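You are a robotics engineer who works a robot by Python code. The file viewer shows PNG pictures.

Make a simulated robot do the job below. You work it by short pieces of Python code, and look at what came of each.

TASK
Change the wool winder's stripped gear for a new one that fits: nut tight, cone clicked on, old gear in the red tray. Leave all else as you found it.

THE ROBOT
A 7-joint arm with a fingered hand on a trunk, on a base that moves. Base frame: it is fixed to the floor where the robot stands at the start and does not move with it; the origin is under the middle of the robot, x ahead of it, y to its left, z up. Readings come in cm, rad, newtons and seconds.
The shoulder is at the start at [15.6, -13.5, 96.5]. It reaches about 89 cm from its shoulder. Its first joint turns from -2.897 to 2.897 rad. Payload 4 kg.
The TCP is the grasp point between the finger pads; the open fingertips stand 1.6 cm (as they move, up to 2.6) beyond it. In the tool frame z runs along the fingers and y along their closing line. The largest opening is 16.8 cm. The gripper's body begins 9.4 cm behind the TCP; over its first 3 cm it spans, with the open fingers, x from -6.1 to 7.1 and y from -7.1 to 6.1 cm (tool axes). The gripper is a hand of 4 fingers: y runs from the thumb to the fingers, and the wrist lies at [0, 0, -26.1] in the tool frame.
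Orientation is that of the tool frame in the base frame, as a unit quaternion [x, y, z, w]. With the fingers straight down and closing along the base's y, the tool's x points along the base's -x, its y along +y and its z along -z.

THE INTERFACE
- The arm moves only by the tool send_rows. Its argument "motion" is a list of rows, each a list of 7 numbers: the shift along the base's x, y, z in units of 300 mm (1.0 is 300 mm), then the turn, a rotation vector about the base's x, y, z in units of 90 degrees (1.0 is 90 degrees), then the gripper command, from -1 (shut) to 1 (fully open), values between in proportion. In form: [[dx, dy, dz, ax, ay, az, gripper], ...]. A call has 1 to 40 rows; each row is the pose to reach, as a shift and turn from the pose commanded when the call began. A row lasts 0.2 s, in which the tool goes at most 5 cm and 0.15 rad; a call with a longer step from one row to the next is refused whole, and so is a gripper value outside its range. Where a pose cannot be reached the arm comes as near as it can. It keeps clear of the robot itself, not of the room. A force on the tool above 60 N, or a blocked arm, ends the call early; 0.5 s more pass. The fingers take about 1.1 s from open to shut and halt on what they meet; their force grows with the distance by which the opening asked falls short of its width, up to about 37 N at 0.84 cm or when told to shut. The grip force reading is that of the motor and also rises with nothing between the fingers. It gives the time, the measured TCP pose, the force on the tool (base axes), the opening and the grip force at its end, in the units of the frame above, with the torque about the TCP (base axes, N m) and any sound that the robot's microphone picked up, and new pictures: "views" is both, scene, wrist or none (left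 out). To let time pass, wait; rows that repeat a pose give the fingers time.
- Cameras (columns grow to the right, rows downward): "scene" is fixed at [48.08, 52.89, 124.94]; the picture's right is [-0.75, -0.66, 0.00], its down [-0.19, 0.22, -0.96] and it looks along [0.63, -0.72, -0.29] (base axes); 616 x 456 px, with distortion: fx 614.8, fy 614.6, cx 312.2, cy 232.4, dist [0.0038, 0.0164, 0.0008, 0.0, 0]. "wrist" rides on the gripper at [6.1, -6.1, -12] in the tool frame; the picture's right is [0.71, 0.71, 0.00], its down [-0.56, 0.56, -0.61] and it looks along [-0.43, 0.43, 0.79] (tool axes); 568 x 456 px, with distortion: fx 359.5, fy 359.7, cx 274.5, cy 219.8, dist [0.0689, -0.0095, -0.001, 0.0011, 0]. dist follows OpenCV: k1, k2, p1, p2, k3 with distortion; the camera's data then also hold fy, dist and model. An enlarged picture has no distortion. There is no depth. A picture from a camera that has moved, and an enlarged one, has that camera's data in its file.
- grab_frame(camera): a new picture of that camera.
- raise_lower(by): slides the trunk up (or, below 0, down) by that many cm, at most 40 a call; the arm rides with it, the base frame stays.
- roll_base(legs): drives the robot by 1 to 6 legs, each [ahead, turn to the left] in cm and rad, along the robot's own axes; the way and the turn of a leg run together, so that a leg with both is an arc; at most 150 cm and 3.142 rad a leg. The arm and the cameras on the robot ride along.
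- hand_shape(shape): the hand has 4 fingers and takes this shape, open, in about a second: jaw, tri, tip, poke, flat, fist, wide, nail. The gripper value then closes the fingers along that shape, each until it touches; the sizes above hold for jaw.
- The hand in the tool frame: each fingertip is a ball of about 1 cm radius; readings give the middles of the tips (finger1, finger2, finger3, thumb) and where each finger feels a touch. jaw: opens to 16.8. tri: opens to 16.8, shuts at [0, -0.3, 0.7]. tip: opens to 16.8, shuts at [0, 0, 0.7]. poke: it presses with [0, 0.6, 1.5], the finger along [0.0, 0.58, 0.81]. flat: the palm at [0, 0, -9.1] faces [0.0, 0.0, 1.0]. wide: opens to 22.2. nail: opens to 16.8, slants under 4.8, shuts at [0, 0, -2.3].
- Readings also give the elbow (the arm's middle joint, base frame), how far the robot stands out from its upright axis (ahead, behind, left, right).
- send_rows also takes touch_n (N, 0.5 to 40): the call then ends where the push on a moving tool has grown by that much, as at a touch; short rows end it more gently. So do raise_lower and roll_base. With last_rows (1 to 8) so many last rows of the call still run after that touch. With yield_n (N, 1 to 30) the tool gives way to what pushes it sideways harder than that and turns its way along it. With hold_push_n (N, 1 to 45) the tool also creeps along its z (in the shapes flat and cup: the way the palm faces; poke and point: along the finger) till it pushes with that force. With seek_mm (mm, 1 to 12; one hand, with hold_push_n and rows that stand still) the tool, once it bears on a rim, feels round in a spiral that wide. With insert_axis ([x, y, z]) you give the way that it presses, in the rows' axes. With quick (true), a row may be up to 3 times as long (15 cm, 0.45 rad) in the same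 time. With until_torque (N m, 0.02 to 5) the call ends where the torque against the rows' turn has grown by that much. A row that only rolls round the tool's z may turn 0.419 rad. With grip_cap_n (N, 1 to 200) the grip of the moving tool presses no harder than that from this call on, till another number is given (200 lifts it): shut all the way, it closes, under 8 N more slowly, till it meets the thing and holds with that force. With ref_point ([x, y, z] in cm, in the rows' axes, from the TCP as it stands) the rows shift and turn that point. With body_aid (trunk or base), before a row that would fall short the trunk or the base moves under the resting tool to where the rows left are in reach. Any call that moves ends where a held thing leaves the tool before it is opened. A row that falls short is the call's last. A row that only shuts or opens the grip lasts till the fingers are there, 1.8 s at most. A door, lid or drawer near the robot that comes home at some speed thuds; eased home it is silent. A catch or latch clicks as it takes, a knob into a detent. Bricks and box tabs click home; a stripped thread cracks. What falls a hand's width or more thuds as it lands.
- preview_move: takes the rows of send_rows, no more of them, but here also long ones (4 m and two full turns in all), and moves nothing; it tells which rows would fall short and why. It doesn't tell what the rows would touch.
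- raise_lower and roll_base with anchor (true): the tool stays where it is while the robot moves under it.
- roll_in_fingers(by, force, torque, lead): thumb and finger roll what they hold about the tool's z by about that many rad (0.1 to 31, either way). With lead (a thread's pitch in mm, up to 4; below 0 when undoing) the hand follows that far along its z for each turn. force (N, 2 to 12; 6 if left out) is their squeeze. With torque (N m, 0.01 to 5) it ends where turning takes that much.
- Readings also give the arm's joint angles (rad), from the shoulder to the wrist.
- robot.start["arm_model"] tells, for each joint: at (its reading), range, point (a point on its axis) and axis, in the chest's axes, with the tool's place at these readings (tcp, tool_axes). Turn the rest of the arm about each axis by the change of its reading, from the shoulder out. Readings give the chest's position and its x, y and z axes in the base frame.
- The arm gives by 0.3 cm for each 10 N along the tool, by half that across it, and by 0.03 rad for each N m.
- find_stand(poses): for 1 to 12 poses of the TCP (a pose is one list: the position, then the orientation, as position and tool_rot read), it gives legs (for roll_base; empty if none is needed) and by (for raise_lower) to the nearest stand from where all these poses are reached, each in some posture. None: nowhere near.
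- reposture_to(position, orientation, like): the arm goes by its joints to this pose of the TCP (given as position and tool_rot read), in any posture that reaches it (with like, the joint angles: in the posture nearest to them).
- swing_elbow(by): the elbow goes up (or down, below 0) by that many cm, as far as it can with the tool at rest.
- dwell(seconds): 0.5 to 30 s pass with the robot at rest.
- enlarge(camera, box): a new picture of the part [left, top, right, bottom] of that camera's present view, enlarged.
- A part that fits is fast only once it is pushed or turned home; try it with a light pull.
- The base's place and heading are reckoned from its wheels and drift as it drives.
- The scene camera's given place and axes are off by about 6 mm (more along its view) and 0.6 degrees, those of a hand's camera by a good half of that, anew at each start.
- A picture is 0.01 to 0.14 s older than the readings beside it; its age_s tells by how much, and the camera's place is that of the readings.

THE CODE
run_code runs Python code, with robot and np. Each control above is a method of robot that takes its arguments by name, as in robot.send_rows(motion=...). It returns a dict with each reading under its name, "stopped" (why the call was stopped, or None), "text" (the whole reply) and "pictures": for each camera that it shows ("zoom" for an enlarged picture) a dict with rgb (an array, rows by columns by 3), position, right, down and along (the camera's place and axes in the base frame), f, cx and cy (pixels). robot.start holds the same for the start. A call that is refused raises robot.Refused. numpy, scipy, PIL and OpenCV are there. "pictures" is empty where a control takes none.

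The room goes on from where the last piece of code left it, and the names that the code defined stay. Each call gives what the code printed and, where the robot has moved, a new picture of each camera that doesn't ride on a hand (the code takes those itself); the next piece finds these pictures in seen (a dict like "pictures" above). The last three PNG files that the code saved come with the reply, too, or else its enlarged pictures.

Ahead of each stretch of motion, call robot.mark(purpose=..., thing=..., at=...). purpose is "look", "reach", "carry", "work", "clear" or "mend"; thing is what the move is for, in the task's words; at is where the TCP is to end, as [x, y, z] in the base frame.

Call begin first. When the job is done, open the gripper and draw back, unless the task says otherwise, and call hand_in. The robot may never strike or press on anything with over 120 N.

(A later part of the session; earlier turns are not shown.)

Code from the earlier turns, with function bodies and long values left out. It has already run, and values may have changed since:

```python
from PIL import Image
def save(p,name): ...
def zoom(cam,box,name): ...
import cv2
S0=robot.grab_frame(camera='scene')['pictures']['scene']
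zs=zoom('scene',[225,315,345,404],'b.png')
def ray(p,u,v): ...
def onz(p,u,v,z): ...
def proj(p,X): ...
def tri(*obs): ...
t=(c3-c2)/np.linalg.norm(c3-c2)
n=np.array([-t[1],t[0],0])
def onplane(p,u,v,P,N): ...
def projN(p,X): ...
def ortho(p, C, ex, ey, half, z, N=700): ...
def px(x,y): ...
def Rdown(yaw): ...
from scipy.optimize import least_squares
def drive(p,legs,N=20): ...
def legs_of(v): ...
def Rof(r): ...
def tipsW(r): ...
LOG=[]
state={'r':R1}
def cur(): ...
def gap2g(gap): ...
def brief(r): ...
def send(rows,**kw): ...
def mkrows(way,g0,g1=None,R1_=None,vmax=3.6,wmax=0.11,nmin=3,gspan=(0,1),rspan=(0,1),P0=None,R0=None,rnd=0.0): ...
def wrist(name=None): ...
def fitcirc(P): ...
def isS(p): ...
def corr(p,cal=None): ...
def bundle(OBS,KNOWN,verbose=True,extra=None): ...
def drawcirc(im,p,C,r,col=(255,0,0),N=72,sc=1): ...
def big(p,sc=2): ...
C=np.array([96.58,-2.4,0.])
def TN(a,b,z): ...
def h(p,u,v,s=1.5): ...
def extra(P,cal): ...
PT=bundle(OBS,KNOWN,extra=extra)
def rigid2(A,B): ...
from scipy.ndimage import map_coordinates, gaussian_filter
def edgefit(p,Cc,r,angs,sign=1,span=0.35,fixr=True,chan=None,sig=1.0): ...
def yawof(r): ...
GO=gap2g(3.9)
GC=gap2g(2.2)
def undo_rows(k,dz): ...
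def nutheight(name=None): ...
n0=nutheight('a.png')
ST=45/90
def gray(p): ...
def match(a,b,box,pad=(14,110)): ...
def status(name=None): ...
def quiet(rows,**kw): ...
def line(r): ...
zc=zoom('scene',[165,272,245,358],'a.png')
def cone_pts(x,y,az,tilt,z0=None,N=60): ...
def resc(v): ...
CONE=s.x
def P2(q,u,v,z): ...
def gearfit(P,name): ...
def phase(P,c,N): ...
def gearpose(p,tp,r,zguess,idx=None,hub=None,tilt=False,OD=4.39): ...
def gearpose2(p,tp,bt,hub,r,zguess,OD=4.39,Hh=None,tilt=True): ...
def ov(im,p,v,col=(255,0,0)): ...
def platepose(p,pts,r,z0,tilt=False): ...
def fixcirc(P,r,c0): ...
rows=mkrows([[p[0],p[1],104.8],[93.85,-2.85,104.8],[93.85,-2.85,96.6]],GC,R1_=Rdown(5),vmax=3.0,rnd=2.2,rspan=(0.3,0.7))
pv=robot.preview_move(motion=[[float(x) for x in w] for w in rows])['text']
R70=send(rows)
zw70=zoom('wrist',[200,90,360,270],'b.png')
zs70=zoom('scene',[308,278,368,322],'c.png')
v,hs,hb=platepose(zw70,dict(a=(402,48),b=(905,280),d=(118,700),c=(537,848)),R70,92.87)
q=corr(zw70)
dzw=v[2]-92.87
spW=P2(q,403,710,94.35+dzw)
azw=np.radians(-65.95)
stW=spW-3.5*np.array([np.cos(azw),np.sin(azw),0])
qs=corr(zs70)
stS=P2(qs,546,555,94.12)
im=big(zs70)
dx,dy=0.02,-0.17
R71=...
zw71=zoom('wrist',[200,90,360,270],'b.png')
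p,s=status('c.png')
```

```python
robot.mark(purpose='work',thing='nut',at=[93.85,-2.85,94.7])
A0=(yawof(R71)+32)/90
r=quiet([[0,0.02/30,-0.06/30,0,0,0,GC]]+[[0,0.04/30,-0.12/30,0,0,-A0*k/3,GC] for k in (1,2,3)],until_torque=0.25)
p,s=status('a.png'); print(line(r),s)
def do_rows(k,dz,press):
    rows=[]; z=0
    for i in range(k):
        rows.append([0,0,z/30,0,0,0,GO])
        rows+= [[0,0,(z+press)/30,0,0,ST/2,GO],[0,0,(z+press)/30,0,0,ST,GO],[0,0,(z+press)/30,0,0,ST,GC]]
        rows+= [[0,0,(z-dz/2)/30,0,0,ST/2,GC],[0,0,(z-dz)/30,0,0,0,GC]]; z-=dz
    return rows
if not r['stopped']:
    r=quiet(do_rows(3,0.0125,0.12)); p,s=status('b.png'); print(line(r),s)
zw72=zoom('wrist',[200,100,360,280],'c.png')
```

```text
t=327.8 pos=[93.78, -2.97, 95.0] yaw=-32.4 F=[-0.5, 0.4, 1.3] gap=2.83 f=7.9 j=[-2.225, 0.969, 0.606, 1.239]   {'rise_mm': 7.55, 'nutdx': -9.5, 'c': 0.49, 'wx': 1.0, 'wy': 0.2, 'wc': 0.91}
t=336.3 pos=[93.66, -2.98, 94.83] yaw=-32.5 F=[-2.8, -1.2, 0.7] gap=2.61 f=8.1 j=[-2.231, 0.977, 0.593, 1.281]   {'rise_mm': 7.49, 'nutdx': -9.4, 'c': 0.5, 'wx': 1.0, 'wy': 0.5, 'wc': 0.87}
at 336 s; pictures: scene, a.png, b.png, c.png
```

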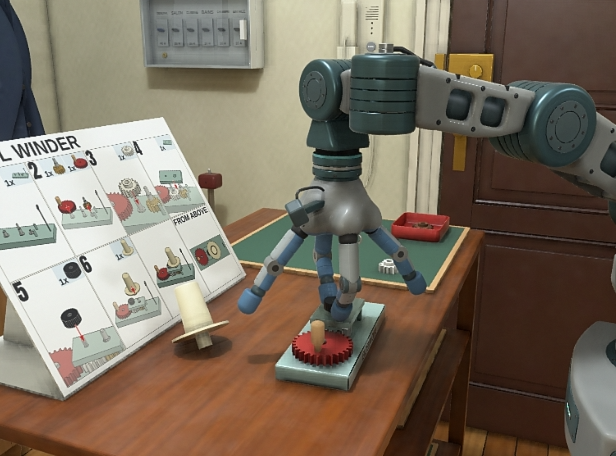

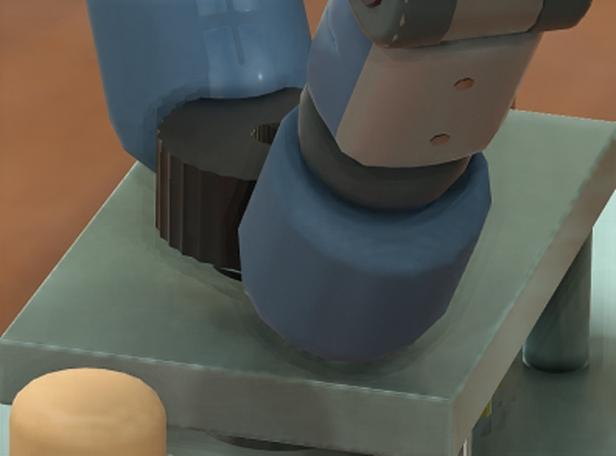

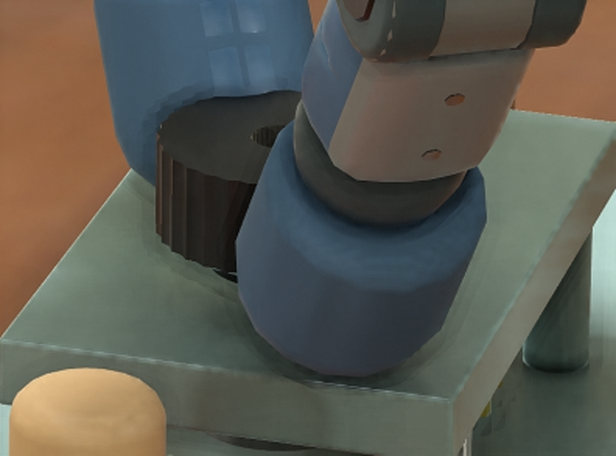

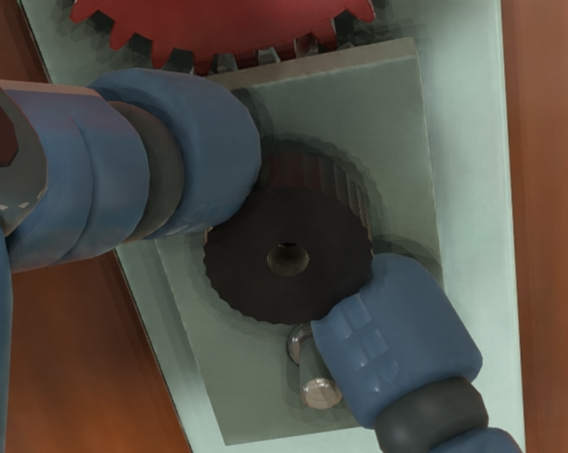

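```python
def status2(name=None):
    p=nutheight(name)
    x0,x1=246,263
    T=gray(n0)[140:182,x0:x1]; I=gray(p)[100:190,x0-3:x1+3]
    M=cv2.matchTemplate(I,T,cv2.TM_CCOEFF_NORMED); j,i=np.unravel_index(M.argmax(),M.shape); dy=0.5*(M[j-1,i]-M[j+1,i])/(M[j-1,i]-2*M[j,i]+M[j+1,i]) if 0<j<M.shape[0]-1 else 0
    bx,by,bc=match(n0,p,(400,385,500,440),pad=(14,14))
    return p,dict(rise_mm=round(float(-(100+j+dy-140-by)/8.2),2),c=round(float(M.max()),2),wx=round(float(bx),1),wy=round(float(by),1),wc=round(bc,2))
p,s=status2(); print(s); last=s['rise_mm']
for b in range(5):
    r=quiet(do_rows(4,0.004,0.04)); p,s=status2('b.png'); print(line(r),r['ft_torque'],s)
    if r['stopped'] or abs(s['wx'])>10 or abs(s['wy'])>6 or r['finger_gap']<2 or abs(last-s['rise_mm']-0.5)>0.25 or r.get('heard') or s['rise_mm']<0.5: break
    last=s['rise_mm']
zw73=zoom('wrist',[200,100,360,280],'c.png')
```

```text
{'rise_mm': 3.06, 'c': 0.85, 'wx': 1.0, 'wy': 0.5, 'wc': 0.87}
t=348.3 pos=[93.86, -2.91, 94.74] yaw=-32.4 F=[-0.5, 1.5, 0.6] gap=2.56 f=7.5 j=[-2.232, 0.979, 0.593, 1.243]   [-0.02, -0.03, 0.08] {'rise_mm': 2.61, 'c': 0.75, 'wx': 1.1, 'wy': 0.5, 'wc': 0.86}
t=360.0 pos=[93.81, -2.87, 94.73] yaw=-32.5 F=[-3.0, -2.7, 0.1] gap=2.65 f=8.1 j=[-2.22, 0.983, 0.59, 1.297]   [-0.06, 0.03, 0.06] {'rise_mm': 2.14, 'c': 0.8, 'wx': 0.4, 'wy': 1.2, 'wc': 0.85}
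t=371.8 pos=[93.74, -2.9, 94.76] yaw=-32.3 F=[-2.6, -3.5, 0.1] gap=2.73 f=8.3 j=[-2.231, 0.984, 0.59, 1.286]   [-0.04, -0.02, 0.08] {'rise_mm': 1.58, 'c': 0.84, 'wx': 0.3, 'wy': 1.1, 'wc': 0.84}
t=384.9 pos=[93.77, -2.87, 94.73] yaw=-32.8 F=[-1.2, -1.2, 0.0] gap=2.75 f=7.8 j=[-2.244, 0.995, 0.578, 1.248]   [-0.01, -0.02, 0.02] {'rise_mm': 1.15, 'c': 0.54, 'wx': 0.2, 'wy': 0.9, 'wc': 0.84}
t=396.7 pos=[93.86, -2.91, 94.63] yaw=-32.4 F=[-1.8, -2.1, 1.6] gap=2.83 f=8.1 j=[-2.232, 0.995, 0.578, 1.299]   [-0.02, -0.04, 0.02] {'rise_mm': 0.68, 'c': 0.61, 'wx': 0.1, 'wy': 1.0, 'wc': 0.82}
at 397 s; pictures: scene, b.png, c.png
```

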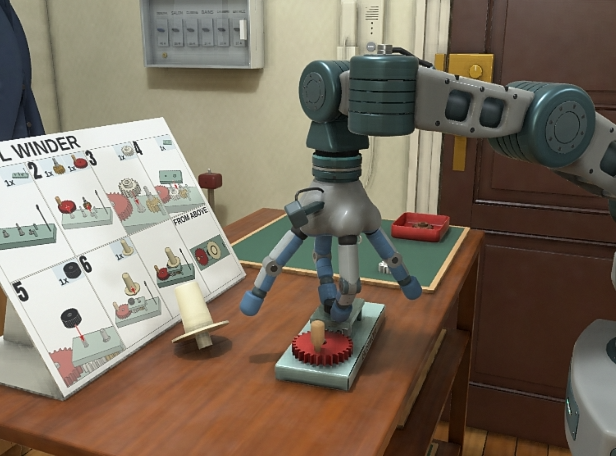

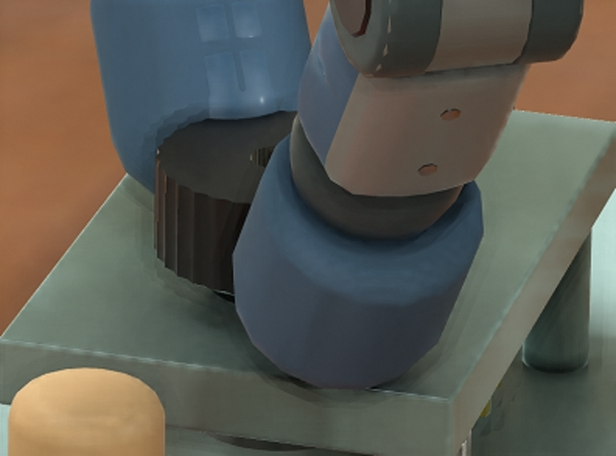

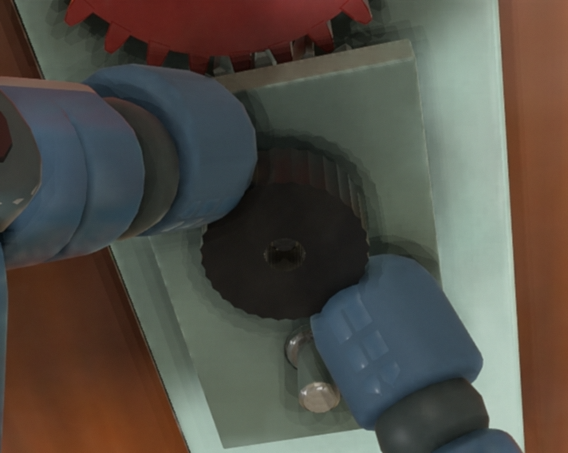

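```python
r=quiet(do_rows(5,-0.004,0.0)); p,s=status2('b.png'); print(line(r),r['ft_torque'],s)
def regrip(cap):
    back=(13-yawof(state['r']))/90
    return quiet([[0,0,0,0,0,0,GO],[0,0,0,0,0,back/2,GO],[0,0,0,0,0,back,GO],[0,0,0,0,0,back,GC]],grip_cap_n=cap)
def turn(tq,nrows=6):
    a=(yawof(state['r'])+32)/90
    return quiet([[0,0,0,0,0,-a*k/nrows,GC] for k in range(1,nrows+1)],until_torque=tq)
if not r['stopped'] and abs(r['ft_torque'][2])<0.12:
    for i in range(6):
        regrip(12); r=turn(0.15); p,s=status2('b.png'); print(line(r),r['ft_torque'],s)
        if r['stopped'] or abs(r['ft_torque'][2])>0.13 or abs(s['wx'])>10: break
zw74=zoom('wrist',[200,100,360,280],'c.png')
```

```text
t=410.6 pos=[93.9, -2.93, 94.59] yaw=-32.5 F=[-1.4, -1.1, 0.0] gap=2.56 f=7.7 j=[-2.22, 0.983, 0.59, 1.288]   [-0.04, 0.04, 0.03] {'rise_mm': 0.04, 'c': 0.57, 'wx': -5.6, 'wy': 0.4, 'wc': 0.73}
t=415.4 pos=[93.83, -2.93, 94.66] yaw=-31.8 F=[-3.0, -2.1, -0.2] gap=2.64 f=12.3 j=[-2.241, 0.979, 0.595, 1.234]   [-0.05, -0.02, -0.01] {'rise_mm': -0.2, 'c': 0.73, 'wx': -5.8, 'wy': 0.4, 'wc': 0.74}
t=420.1 pos=[93.87, -2.93, 94.59] yaw=-31.9 F=[-0.7, -1.3, 0.2] gap=2.59 f=12.0 j=[-2.238, 0.984, 0.59, 1.251]   [-0.02, 0.0, 0.02] {'rise_mm': 0.03, 'c': 0.62, 'wx': -8.0, 'wy': 2.6, 'wc': 0.75}
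t=424.8 pos=[93.91, -2.95, 94.57] yaw=-32.0 F=[0.2, -0.7, -0.1] gap=2.71 f=11.6 j=[-2.234, 0.983, 0.59, 1.265]   [0.01, -0.05, 0.0] {'rise_mm': 1.44, 'c': 0.51, 'wx': -0.1, 'wy': 14.0, 'wc': 0.91}
t=429.6 pos=[93.87, -2.91, 94.57] yaw=-32.1 F=[-3.6, -3.1, -0.5] gap=2.84 f=11.9 j=[-2.229, 0.984, 0.588, 1.279]   [-0.02, -0.01, 0.03] {'rise_mm': 1.22, 'c': 0.51, 'wx': -0.1, 'wy': 14.0, 'wc': 0.89}
t=434.9 pos=[93.87, -2.91, 94.59] yaw=-32.0 F=[-3.3, -2.5, 0.3] gap=2.67 f=12.0 j=[-2.224, 0.984, 0.586, 1.288]   [-0.04, -0.01, 0.1] {'rise_mm': 1.11, 'c': 0.46, 'wx': 0.2, 'wy': 14.0, 'wc': 0.89}
t=440.4 pos=[93.85, -2.85, 94.61] yaw=-25.4 F=[-2.5, -1.4, 0.4] gap=2.43 f=8.1 j=[-2.231, 0.979, 0.597, 1.251]  stopped in row 6: the torque grew by the amount asked; the commanded pose is now the measured one [-0.01, 0.03, 0.12] {'rise_mm': 0.97, 'c': 0.92, 'wx': -0.0, 'wy': 14.0, 'wc': 0.88}
at 440 s; pictures: scene, b.png, c.png
```

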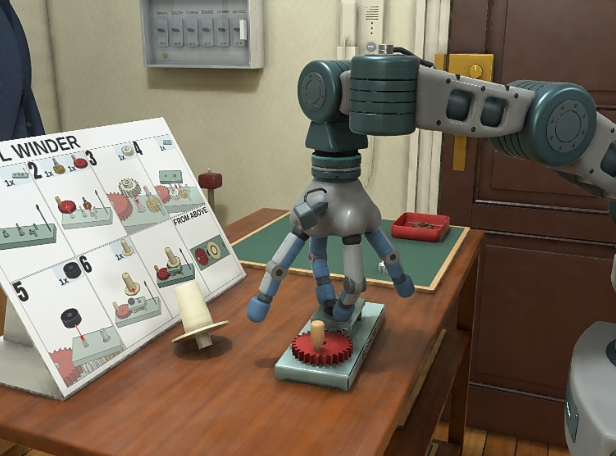

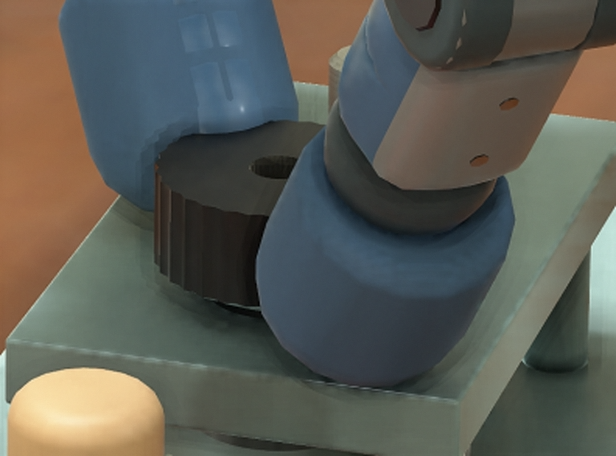

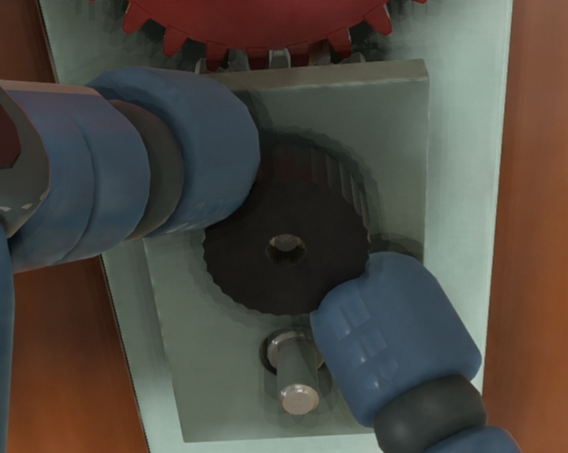

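```python
back=(10-yawof(state['r']))/90
r=quiet([[0,0,0,0,0,0,GO],[0,0,0.1/30,0,0,back/2,GO],[0,0,0.1/30,0,0,back,GO],[0,0,0.1/30,0,0,back,gap2g(1.5)]],grip_cap_n=20)
print(line(r),r['ft_torque'],r['fingertips'],r.get('touch'))
nA=nutheight('a.png'); wA=zoom('wrist',[200,100,360,280],'x.png')
GT=gap2g(1.5)
r=quiet([[0,0,0,0,0,-k*2.5/90,GT] for k in range(1,9)],until_torque=0.22)
print(line(r),r['ft_torque'],r['fingertips'],r.get('touch'))
nB=nutheight('b.png'); wB=zoom('wrist',[200,100,360,280],'c.png')
```

```text
t=443.2 pos=[93.76, -2.95, 94.67] yaw=9.7 F=[-2.3, -0.1, 0.5] gap=2.72 f=20.0 j=[-2.293, 0.976, 0.602, 0.997]   [-0.03, -0.02, 0.05] [[11.25, -0.03, -0.31], [0.03, 1.95, 0.5], [-11.32, -0.06, -0.36], [-0.03, -1.96, 0.57]] [None, [0.2, 1.39, 0.44], None, [0.15, -1.39, 0.58]]
t=445.2 pos=[93.73, -2.91, 94.69] yaw=-9.7 F=[0.1, 1.9, 0.4] gap=2.71 f=19.4 j=[-2.265, 0.979, 0.597, 1.145]   [0.02, -0.02, 0.18] [[9.71, -0.1, 0.51], [0.03, 1.89, 0.49], [-9.74, -0.01, 0.48], [0.01, -1.97, 0.52]] [None, [-0.01, 1.37, 0.49], None, [0.05, -1.33, 0.5]]
at 445 s; pictures: scene, x.png, b.png, c.png
```

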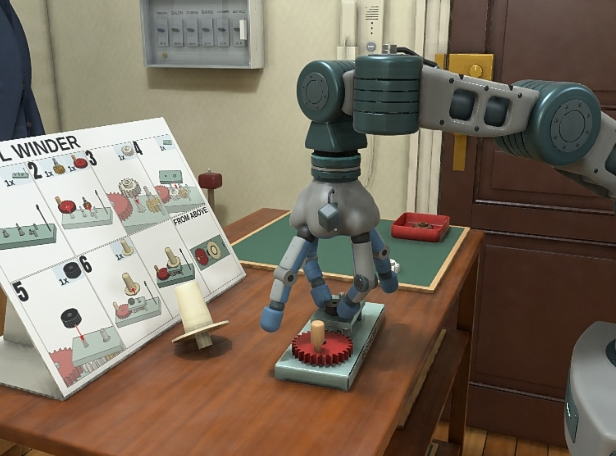

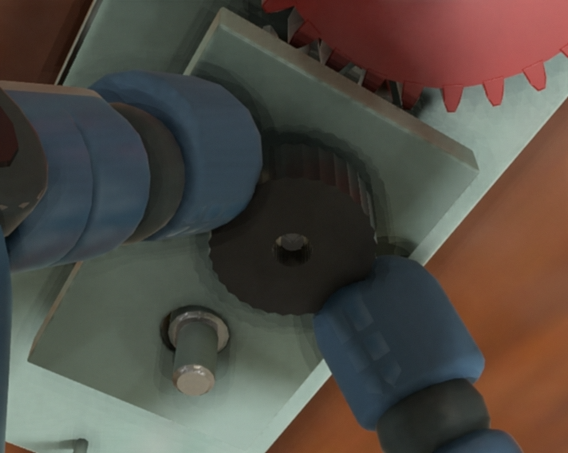

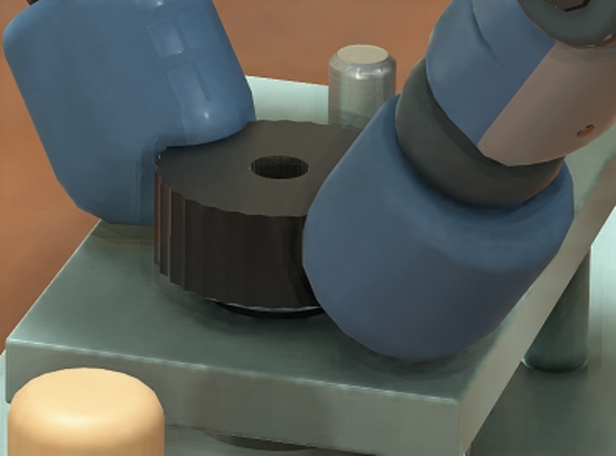

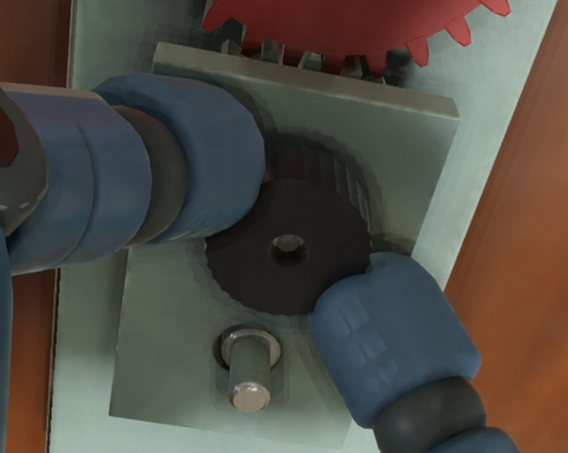

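```python
def knurl(p,r,angs,guess):
    q=corr(p); g=gaussian_filter(gray(p),0.7)
    c=edgefit(p,guess,1.36,angs[::20])[0]
    rr=np.linspace(1.22,1.5,57); out=[]
    for a in np.radians(angs):
        X=c+rr[:,None]*np.array([np.cos(a),np.sin(a),0]); u,v=projN(q,X); val=map_coordinates(g,[v,u],order=1)
        lo,hi=val[:8].mean(),val[-8:].mean(); out.append(rr[-1]-np.clip((val-lo)/(hi-lo),0,1).sum()*(rr[1]-rr[0]))
    out=np.array(out); out-=np.polyval(np.polyfit(angs,out,3),angs)
    return {N:(round(float(abs((out*np.exp(1j*N*np.radians(angs))).mean())*1e3),1),round(float(np.degrees(np.angle((out*np.exp(1j*N*np.radians(angs))).mean()))/N),1)) for N in (24,26,28,30,32,36)}
rA,rB=LOG[-2],LOG[-1]
for p,r in ((zw74,LOG[-4] if False else None),(wA,rA),(wB,rB)):
    y=-25.4 if r is None else yawof(r)
    g0=onz(corr(p),288,249,94.36)
    print(round(y,1),knurl(p,r,np.arange(-125,-35,0.25)+y,g0))
Image.fromarray(np.vstack([nA['rgb'][100:340,100:460],nB['rgb'][100:340,100:460]])).resize((720,960),Image.BICUBIC).save('a.png')
```

```text
-25.4 {24: (1.6, -1.7), 26: (2.3, 6.1), 28: (0.5, -5.9), 30: (5.1, -1.9), 32: (6.3, 2.8), 36: (1.7, -4.8)}
9.7 {24: (2.8, 1.8), 26: (2.1, -1.2), 28: (1.0, -4.7), 30: (3.6, -3.4), 32: (6.5, 3.7), 36: (1.1, 0.6)}
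-9.7 {24: (3.3, -5.0), 26: (3.1, 2.6), 28: (0.3, -2.2), 30: (3.6, -3.4), 32: (5.3, 2.8), 36: (0.8, -2.0)}
at 445 s; pictures: a.png
```

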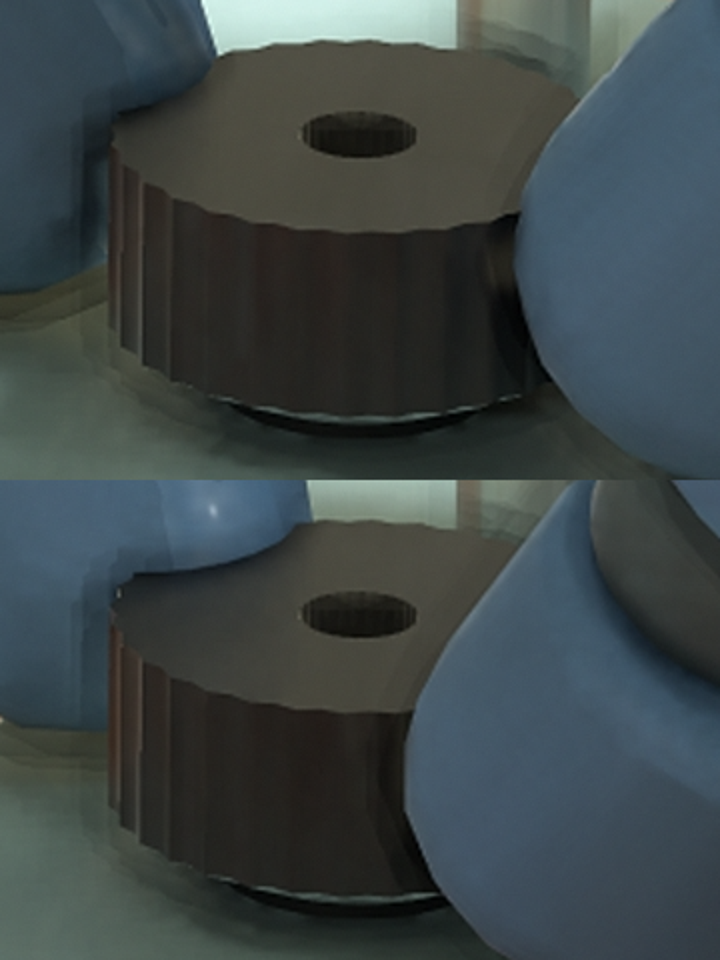

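```python
def kn():
    p=robot.enlarge(camera='wrist',box=[235,140,325,230])['pictures']['zoom']; r=state['r']; y=yawof(r)
    g0=np.array(r['position'])+[0,0,0]; g0=np.array([93.85,-2.9,94.36])
    k=knurl(p,r,np.arange(-125,-35,0.25)+y,g0)[32]
    sp=nutheight(); m=match(nB,sp,(520,330,600,400),pad=(20,20))
    return p,k,np.round(m,1)
p,k,m=kn(); print(k,m)
for i in range(3):
    r=quiet([[0,0,0,0,0,-2.5/90,GT],[0,0,0,0,0,-5/90,GT]]); p,k,m=kn(); print(line(r),r['ft_torque'],r.get('touch'),k,m)
    if r['ft_torque'][2]>0.3 or r.get('heard') or abs(m[0])>4: break
save(p,'a.png')
```

```text
(5.3, 3.2) [ 0. -0.  1.]
t=446.0 pos=[93.81, -2.9, 94.65] yaw=-15.1 F=[-2.8, -0.2, 0.0] gap=2.69 f=19.8 j=[-2.246, 0.977, 0.6, 1.182]   [0.02, 0.0, 0.17] [None, [-0.04, 1.33, 0.52], None, [0.01, -1.27, 0.47]] (5.5, 2.2) [0.  0.1 1. ]
t=446.7 pos=[93.8, -2.92, 94.65] yaw=-19.5 F=[-3.5, -0.5, -0.2] gap=2.69 f=19.9 j=[-2.244, 0.979, 0.595, 1.216]   [-0.02, 0.05, 0.24] [None, [-0.08, 1.31, 0.52], None, [-0.1, -1.32, 0.47]] (5.7, 1.3) [0.1 0.1 1. ]
t=447.5 pos=[93.8, -2.87, 94.67] yaw=-24.7 F=[-1.0, -0.3, 0.7] gap=2.69 f=20.0 j=[-2.224, 0.974, 0.606, 1.251]   [-0.02, 0.02, 0.28] [None, [-0.06, 1.3, 0.49], None, [0.1, -1.3, 0.5]] (5.7, -2.2) [0.1 0.2 1. ]
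at 447 s; pictures: scene, a.png
```

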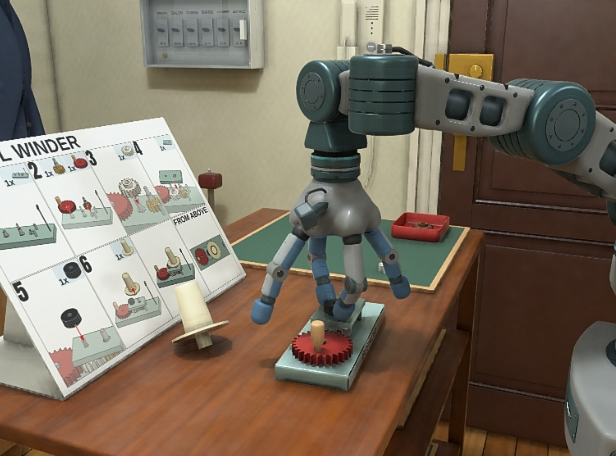

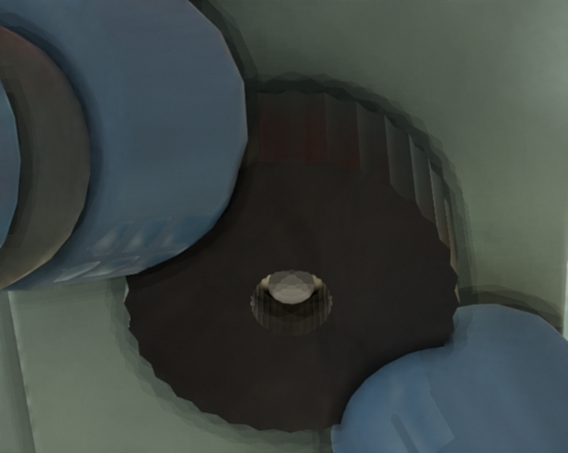

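```python
robot.mark(purpose='clear',thing='nut',at=[93.8,-2.85,95.0])
back=(-20.8-yawof(state['r']))/90
r=quiet([[0,0,0,0,0,0,gap2g(4.2)],[0,0,0,0,0,0,gap2g(4.2)],[0,0,0.3/30,0,0,back,gap2g(6)]]); print(line(r))
nC=nutheight('a.png'); print(match(n0,nC,(240,140,322,182)))
robot.mark(purpose='mend',thing='wool winder',at=[93.8,-2.85,89.9])
r=robot.hand_shape(shape='jaw'); state['r']=r; R75=r; brief(r)
W75=wrist('b.png')
rows=mkrows([[93.85,-2.85,90.0]],1.0,gap2g(15.4),vmax=1.3,R1_=Rdown(-20.8))
print(robot.preview_move(motion=[[float(x) for x in w] for w in rows])['text'])
```

```text
t=449.2 pos=[93.8, -2.83, 95.17] yaw=-21.2 F=[-0.4, 1.0, -0.1] gap=6.18 f=0.1 j=[-2.222, 0.958, 0.621, 1.223]  
(np.float64(-1.6562518179416656), np.float64(4.841662615537643), 0.9828890562057495)
{'stopped': None, 'time_s': 450.1, 'position': [93.83, -2.88, 95.14], 'tool_rot': [0.826, 0.564, -0.002, 0.0], 'wrist_force': [-0.3, 0.3, 1.1], 'ft_torque': [0.01, -0.02, -0.02], 'finger_gap': 16.74, 'finger_force': 0.0}
   fingertips: [[9.47, 0.01, 0.54], [-0.02, 9.18, 0.72], [-9.38, 0.02, 0.59], [0.05, -9.33, 0.66]] | joint angles: [1.459, -2.222, 0.96, 0.62, 1.223, 1.58, 0.244]
every row is in reach
fingertips at the last pose, as now bent (base frame): [[97.2, 6.0, 89.3], [102.4, -6.1, 89.2], [90.5, -11.6, 89.3], [85.1, 0.4, 89.3]]
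at 450 s; pictures: scene, a.png, b.png
```

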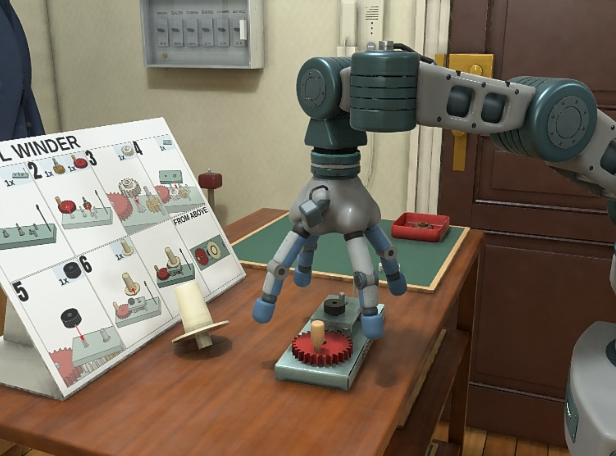

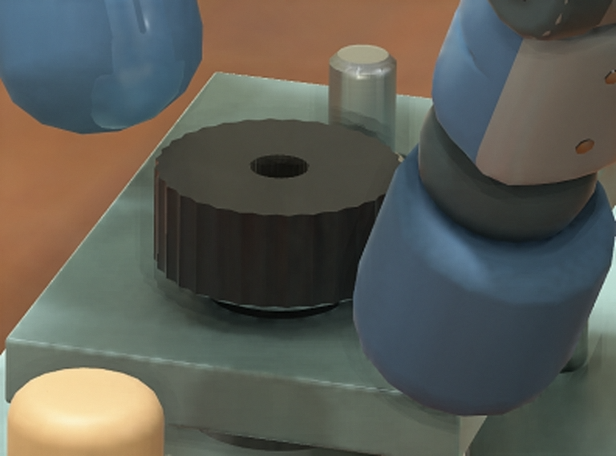

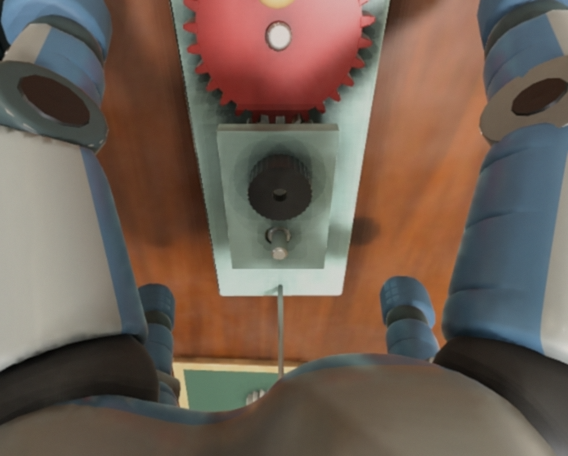

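```python
R76=send(rows,touch_n=4)
if not R76['stopped']:
    R77=send([[0,0,0,0,0,0,gap2g(13.4)],[0,0,0,0,0,0,gap2g(10.5)]],grip_cap_n=20)
W77=wrist('b.png')
zs77=zoom('scene',[250,250,420,400],'c.png')
```

```text
{'stopped': None, 'time_s': 452.7, 'position': [93.91, -2.9, 89.93], 'tool_rot': [0.823, 0.568, -0.002, 0.0], 'wrist_force': [0.3, -0.3, 1.5], 'ft_torque': [-0.01, 0.03, -0.01], 'finger_gap': 15.33, 'finger_force': 0.0}
   fingertips: [[8.68, -0.05, 0.69], [-0.03, 8.59, 0.62], [-8.55, 0.07, 0.69], [0.03, -8.68, 0.59]] | joint angles: [1.58, -2.316, 1.168, 0.412, 1.26, 1.58, 0.175] | joints allow a turn about the tool's z of: [2.967, -3.142]
{'stopped': None, 'time_s': 453.9, 'position': [93.83, -2.89, 89.98], 'tool_rot': [0.823, 0.568, -0.002, 0.0], 'wrist_force': [-3.6, -1.3, 1.4], 'ft_torque': [-0.02, -0.05, 0.02], 'finger_gap': 13.4, 'finger_force': 19.3}
   mean force: [-1.37, -0.63, 0.26] | fingertips: [[7.01, 0.0, 0.81], [0.03, 7.18, 0.96], [-7.41, 0.02, 0.79], [-0.04, -7.43, 0.64]] | touch: [[6.72, -0.49, 0.52], [-0.55, 6.78, 0.72], [-6.91, 0.55, 0.49], [0.53, -6.95, 0.43]] | joint angles: [1.581, -2.321, 1.168, 0.412, 1.262, 1.578, 0.175] | joints allow a turn about the tool's z of: [2.967, -3.142]
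at 454 s; pictures: scene, b.png, c.png
```

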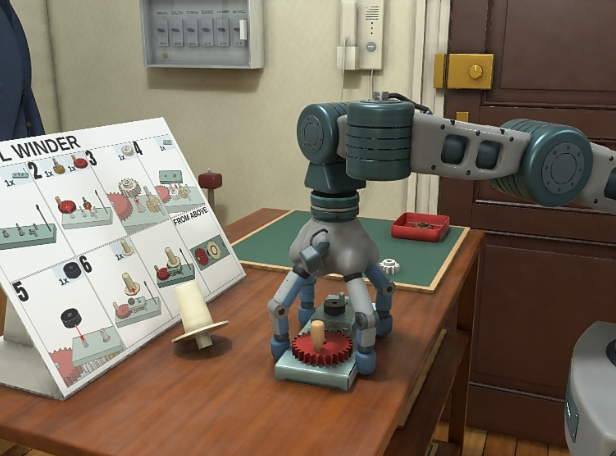

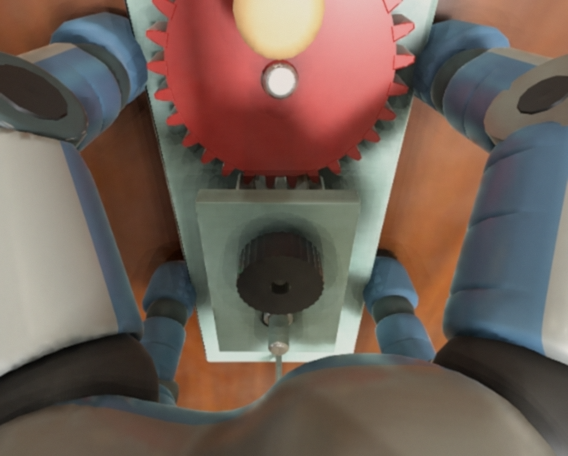

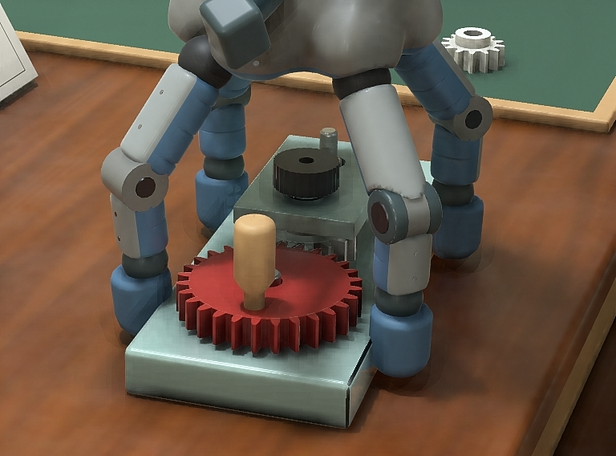

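```python
robot.mark(purpose='mend',thing='wool winder',at=[95.35,0.85,90.0])
GB=gap2g(10.5); S_=[0.04,0.12,0.24,0.38,0.52,0.66,0.79,0.9,0.97,1.0]
R78=send([[1.53*s/30,3.75*s/30,0.2*min(1,4*s)/30,0,0,-4.6*s/90,GB] for s in S_],touch_n=22)
W78=wrist('b.png')
zs78=zoom('scene',[225,315,345,404],'c.png')
print(match(zs,zs78,(380,320,480,440),pad=(60,60)),match(zs,zs78,(50,260,150,370),pad=(50,60)))
```

```text
{'stopped': None, 'time_s': 456.6, 'position': [95.45, 0.67, 90.04], 'tool_rot': [0.845, 0.535, -0.003, 0.001], 'wrist_force': [-3.7, -9.1, -4.5], 'ft_torque': [0.02, -0.11, -0.06], 'finger_gap': 13.39, 'finger_force': 19.8}
   fingertips: [[6.97, -0.01, 0.86], [-0.07, 7.08, 0.84], [-7.41, 0.02, 0.79], [-0.04, -7.43, 0.64]] | touch: [[6.55, -0.4, 0.8], [-0.54, 6.64, 0.75], [-7.01, 0.4, 0.51], [0.4, -7.03, 0.54]] | joint angles: [1.333, -2.126, 1.166, 0.415, 1.227, 1.581, 0.34] | joints allow a turn about the tool's z of: [2.793, -5.76]
(np.float64(7.994814763776958), np.float64(-6.152429714798927), 0.972730815410614) (np.float64(9.2154321372509), np.float64(-5.62754100561142), 0.9936782121658325)
at 457 s; pictures: scene, b.png, c.png
```

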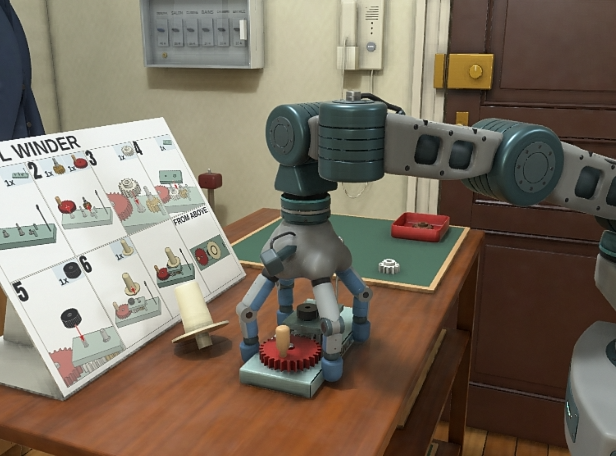

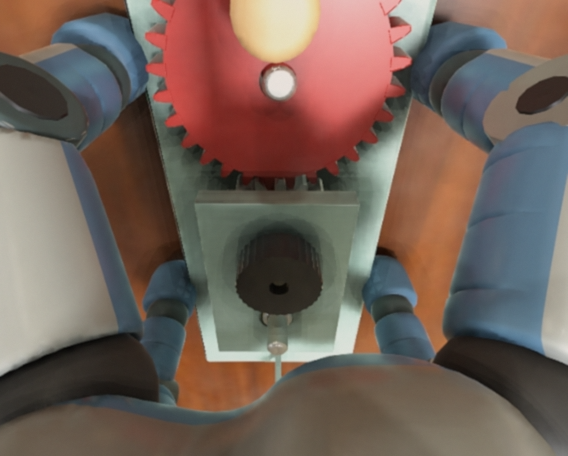

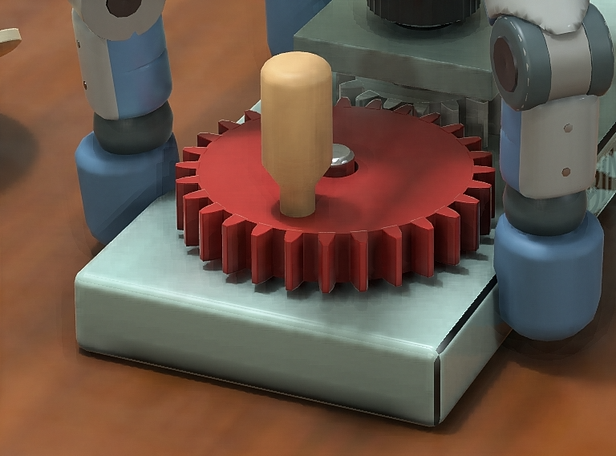

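```python
X=onplane(corr(S0),163,118,PT['sheet'],t); print('sheet top n,z',(X-C)@n,X[2],'lean',np.degrees(np.arctan2((X-PT['sheet'])@n,X[2]-88.5)))
robot.mark(purpose='clear',thing='wool winder',at=[95.4,0.8,103])
r=quiet([[0,0,-0.1/30,0,0,0,GB],[0,0,-0.1/30,0,0,0,gap2g(15.4)],[0,0,-0.1/30,0,0,0,gap2g(15.4)]]); print(line(r))
robot.mark(purpose='mend',thing='cone',at=[109.0,7.93,93.7])
p,_=cur()
rows=mkrows([[p[0],p[1],103.5],[109.0,7.93,103.5],[109.0,7.93,100.5]],gap2g(15.4),gap2g(8),R1_=Rdown(-53),vmax=3.0,rnd=2.5,rspan=(0.45,0.95),gspan=(0.45,0.95))
pv=robot.preview_move(motion=[[float(x) for x in w] for w in rows])['text']; print(len(rows),pv); assert 'every row' in pv
R79=send(rows)
W79=wrist('a.png')
zw79=zoom('wrist',[170,30,400,260],'b.png')
zs79=zoom('scene',[165,272,245,358],'c.png'); print(match(zc,zs79,(130,200,440,420),pad=(30,20)))
im=big(zw79); q=corr(zw79); B,ax,rings=cone_pts(*CONE)
for X in rings:
    u,v=projN(q,X)
    for x,y in zip(u,v): cv2.circle(im,(int(x*2+.5),int(y*2+.5)),2,(255,0,0),-1)
Image.fromarray(im).save('b.png')
```

```text
sheet top n,z 35.146918051874415 114.41126816172091 lean 29.634673215146567
t=457.9 pos=[95.42, 0.97, 90.14] yaw=-25.3 F=[0.0, -0.3, 0.5] gap=15.4 f=0.0 j=[-2.115, 1.161, 0.417, 1.225]  
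13 every row is in reach
fingertips at the last pose, as now bent (base frame): [[115.9, 13.1, 99.8], [114.1, 1.0, 99.7], [102.0, 2.6, 99.7], [103.7, 14.8, 99.7]]
{'stopped': None, 'time_s': 461.0, 'position': [108.95, 7.79, 100.31], 'tool_rot': [0.949, 0.316, 0.003, -0.001], 'wrist_force': [0.1, -0.4, -0.4], 'ft_torque': [0.0, 0.02, 0.02], 'finger_gap': 7.96, 'finger_force': 0.0}
   fingertips: [[4.88, 0.0, 0.68], [0.02, 4.93, 0.76], [-4.81, -0.01, 0.67], [0.03, -4.95, 0.72]] | joint angles: [0.209, -0.77, 0.738, 0.829, 0.908, 1.578, 0.915] | joints allow a turn about the tool's z of: [2.618, -5.76]
(np.float64(-0.009401200339198112), np.float64(0.07868547737598419), 0.9569835066795349)
at 461 s; pictures: scene, a.png, c.png, b.png
```

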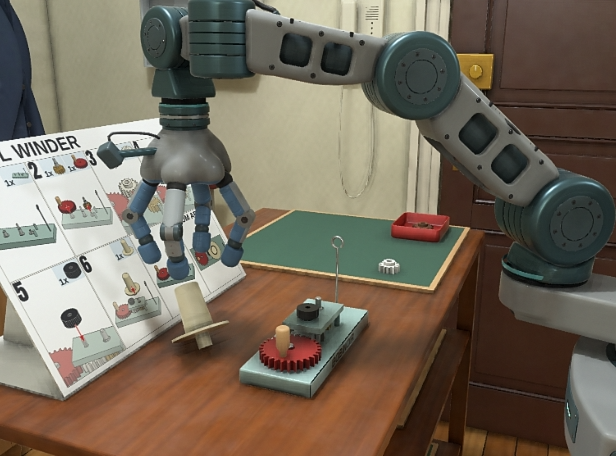

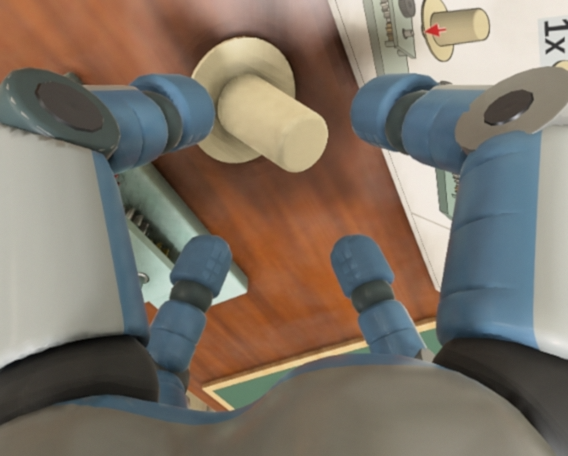

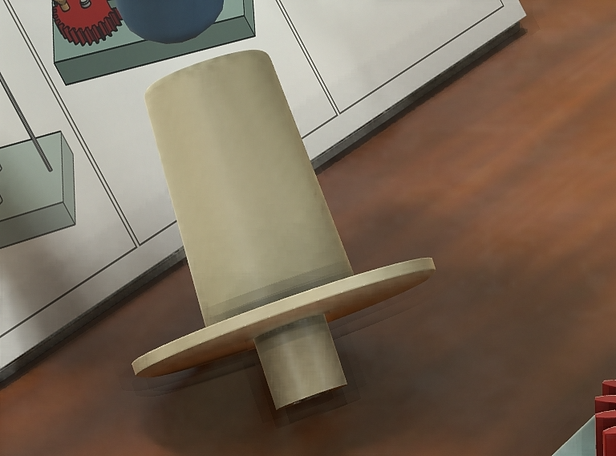

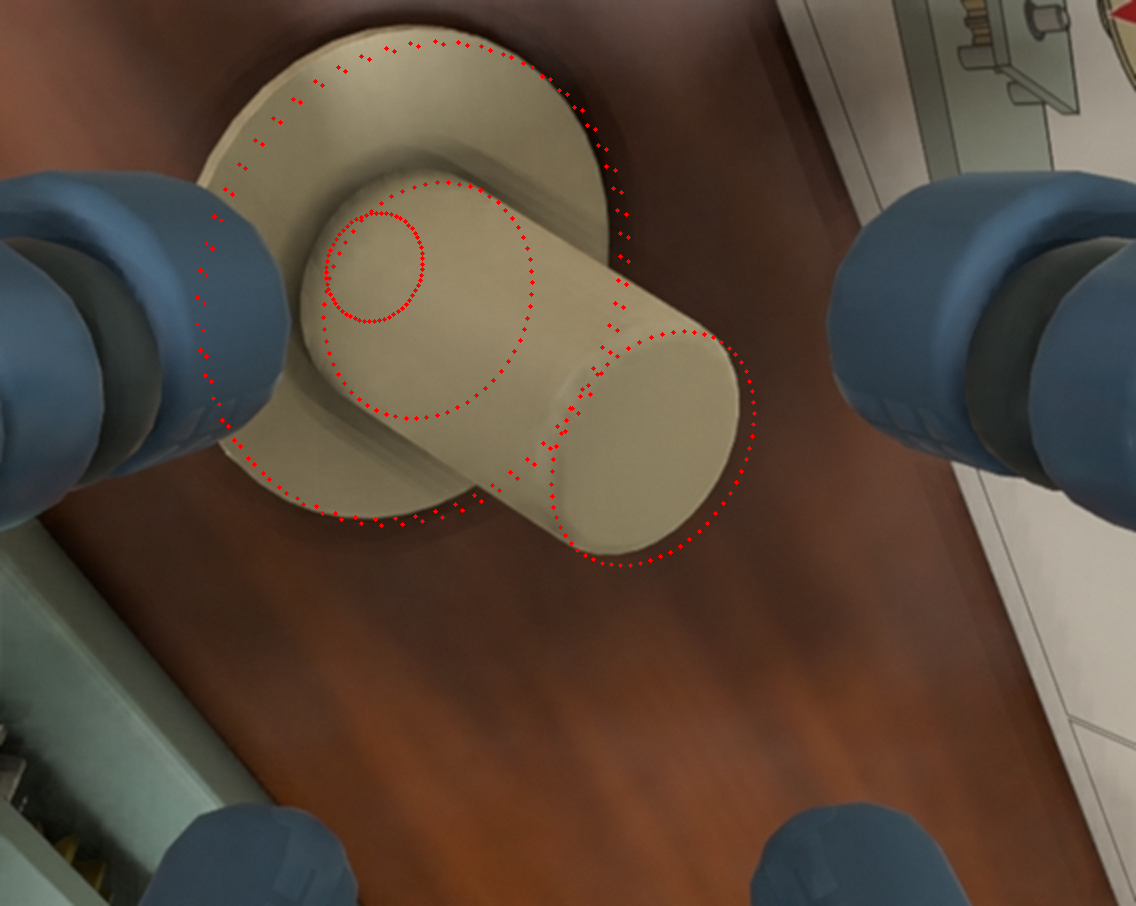

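```python
rows=mkrows([[108.75,8.12,93.7]],gap2g(8),gap2g(5.4),vmax=1.1,gspan=(0.45,1))
R80=send(rows)
W80=wrist('a.png')
zs80=zoom('scene',[140,240,280,370],'c.png')
```

```text
{'stopped': None, 'time_s': 463.2, 'position': [108.86, 8.15, 93.84], 'tool_rot': [0.949, 0.316, 0.003, -0.001], 'wrist_force': [0.1, 0.1, 0.4], 'ft_torque': [0.01, -0.01, 0.03], 'finger_gap': 5.09, 'finger_force': 0.1}
   fingertips: [[2.71, 0.03, 0.44], [-0.05, 2.77, 0.33], [-2.7, -0.05, 0.48], [-0.05, -3.09, 0.44]] | touch: [[1.94, 0.07, 0.05], [0.16, 1.86, 0.1], [-1.99, -0.11, 0.7], -] | joint angles: [0.449, -1.082, 1.03, 0.538, 1.087, 1.578, 0.806] | joints allow a turn about the tool's z of: [2.443, -5.934]
at 463 s; pictures: scene, a.png, c.png
```

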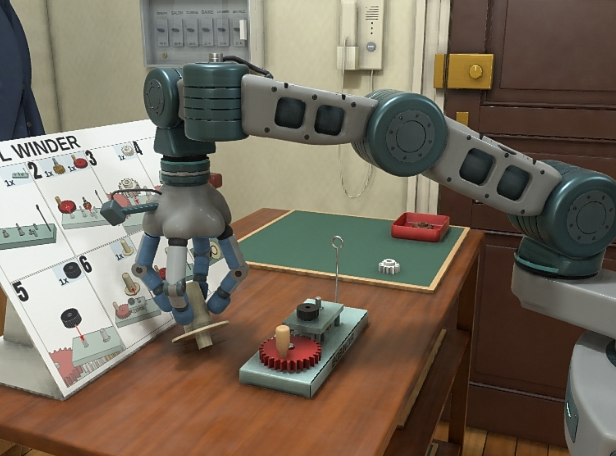

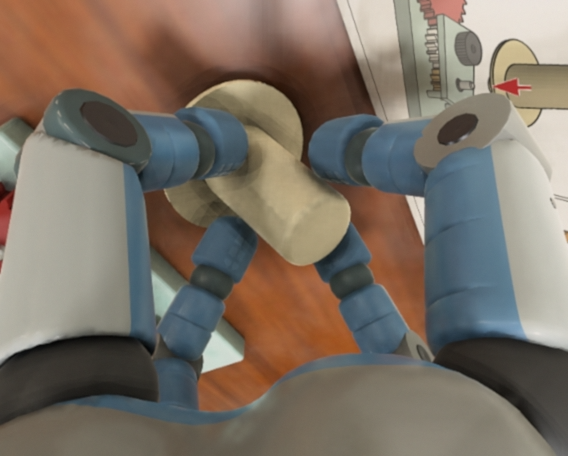

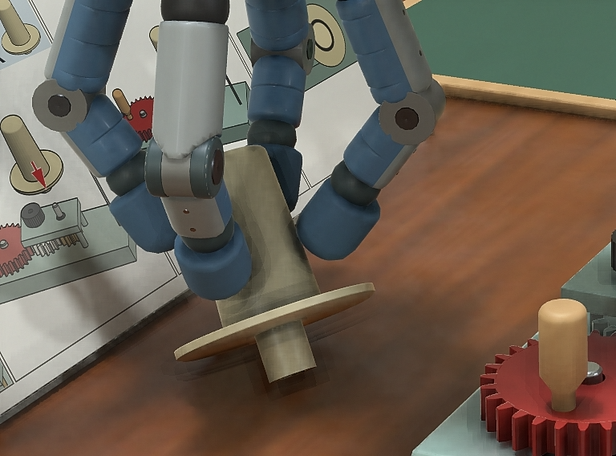

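```python
S_=[0.04,0.12,0.22,0.33,0.44,0.55,0.66,0.76,0.85,0.92,0.97,1.0]
R81=send([[-3.05*s/30,0.5*s/30,0,0,0,0,gap2g(5.4)] for s in S_],touch_n=4)
W81=wrist('a.png')
zs81=zoom('scene',[140,240,280,370],'c.png')
```

```text
{'stopped': None, 'time_s': 465.9, 'position': [105.7, 8.61, 93.9], 'tool_rot': [0.949, 0.316, 0.003, -0.001], 'wrist_force': [0.4, -0.3, 0.9], 'ft_torque': [0.01, -0.01, 0.0], 'finger_gap': 5.5, 'finger_force': 0.0}
   fingertips: [[3.61, 0.07, 0.68], [0.06, 3.75, 0.59], [-3.72, 0.05, 0.64], [-0.02, -3.72, 0.74]] | joint angles: [0.545, -1.25, 1.028, 0.539, 1.11, 1.578, 0.859] | joints allow a turn about the tool's z of: [2.443, -6.109]
at 466 s; pictures: scene, a.png, c.png
```

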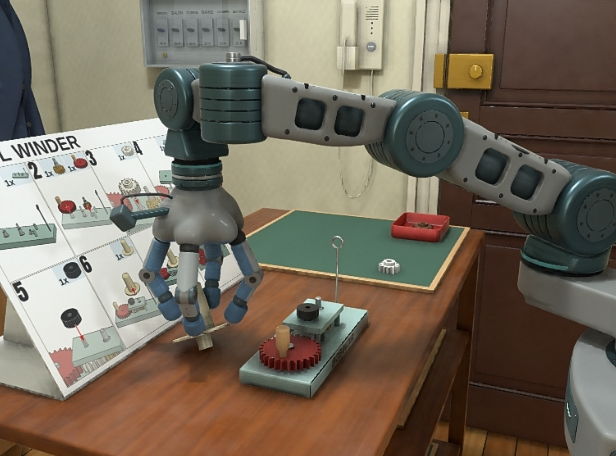

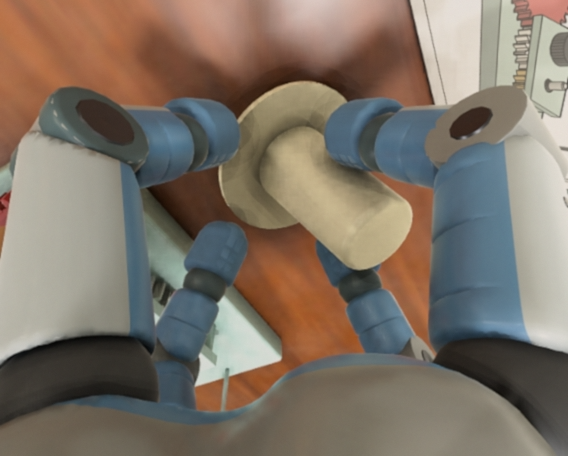

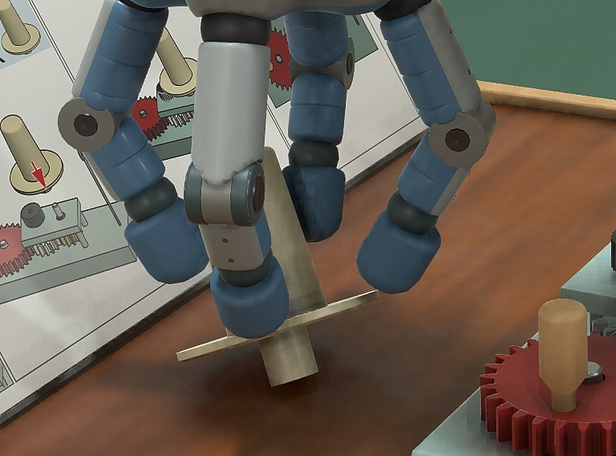

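```python
zw81=zoom('wrist',[200,60,430,290],'b.png'); Image.fromarray(big(zw81)).save('b.png')
zs81b=zoom('scene',[165,272,245,358],'c.png'); Image.fromarray(big(zs81b)).save('c.png')
```

```text
at 466 s; pictures: b.png, c.png
```

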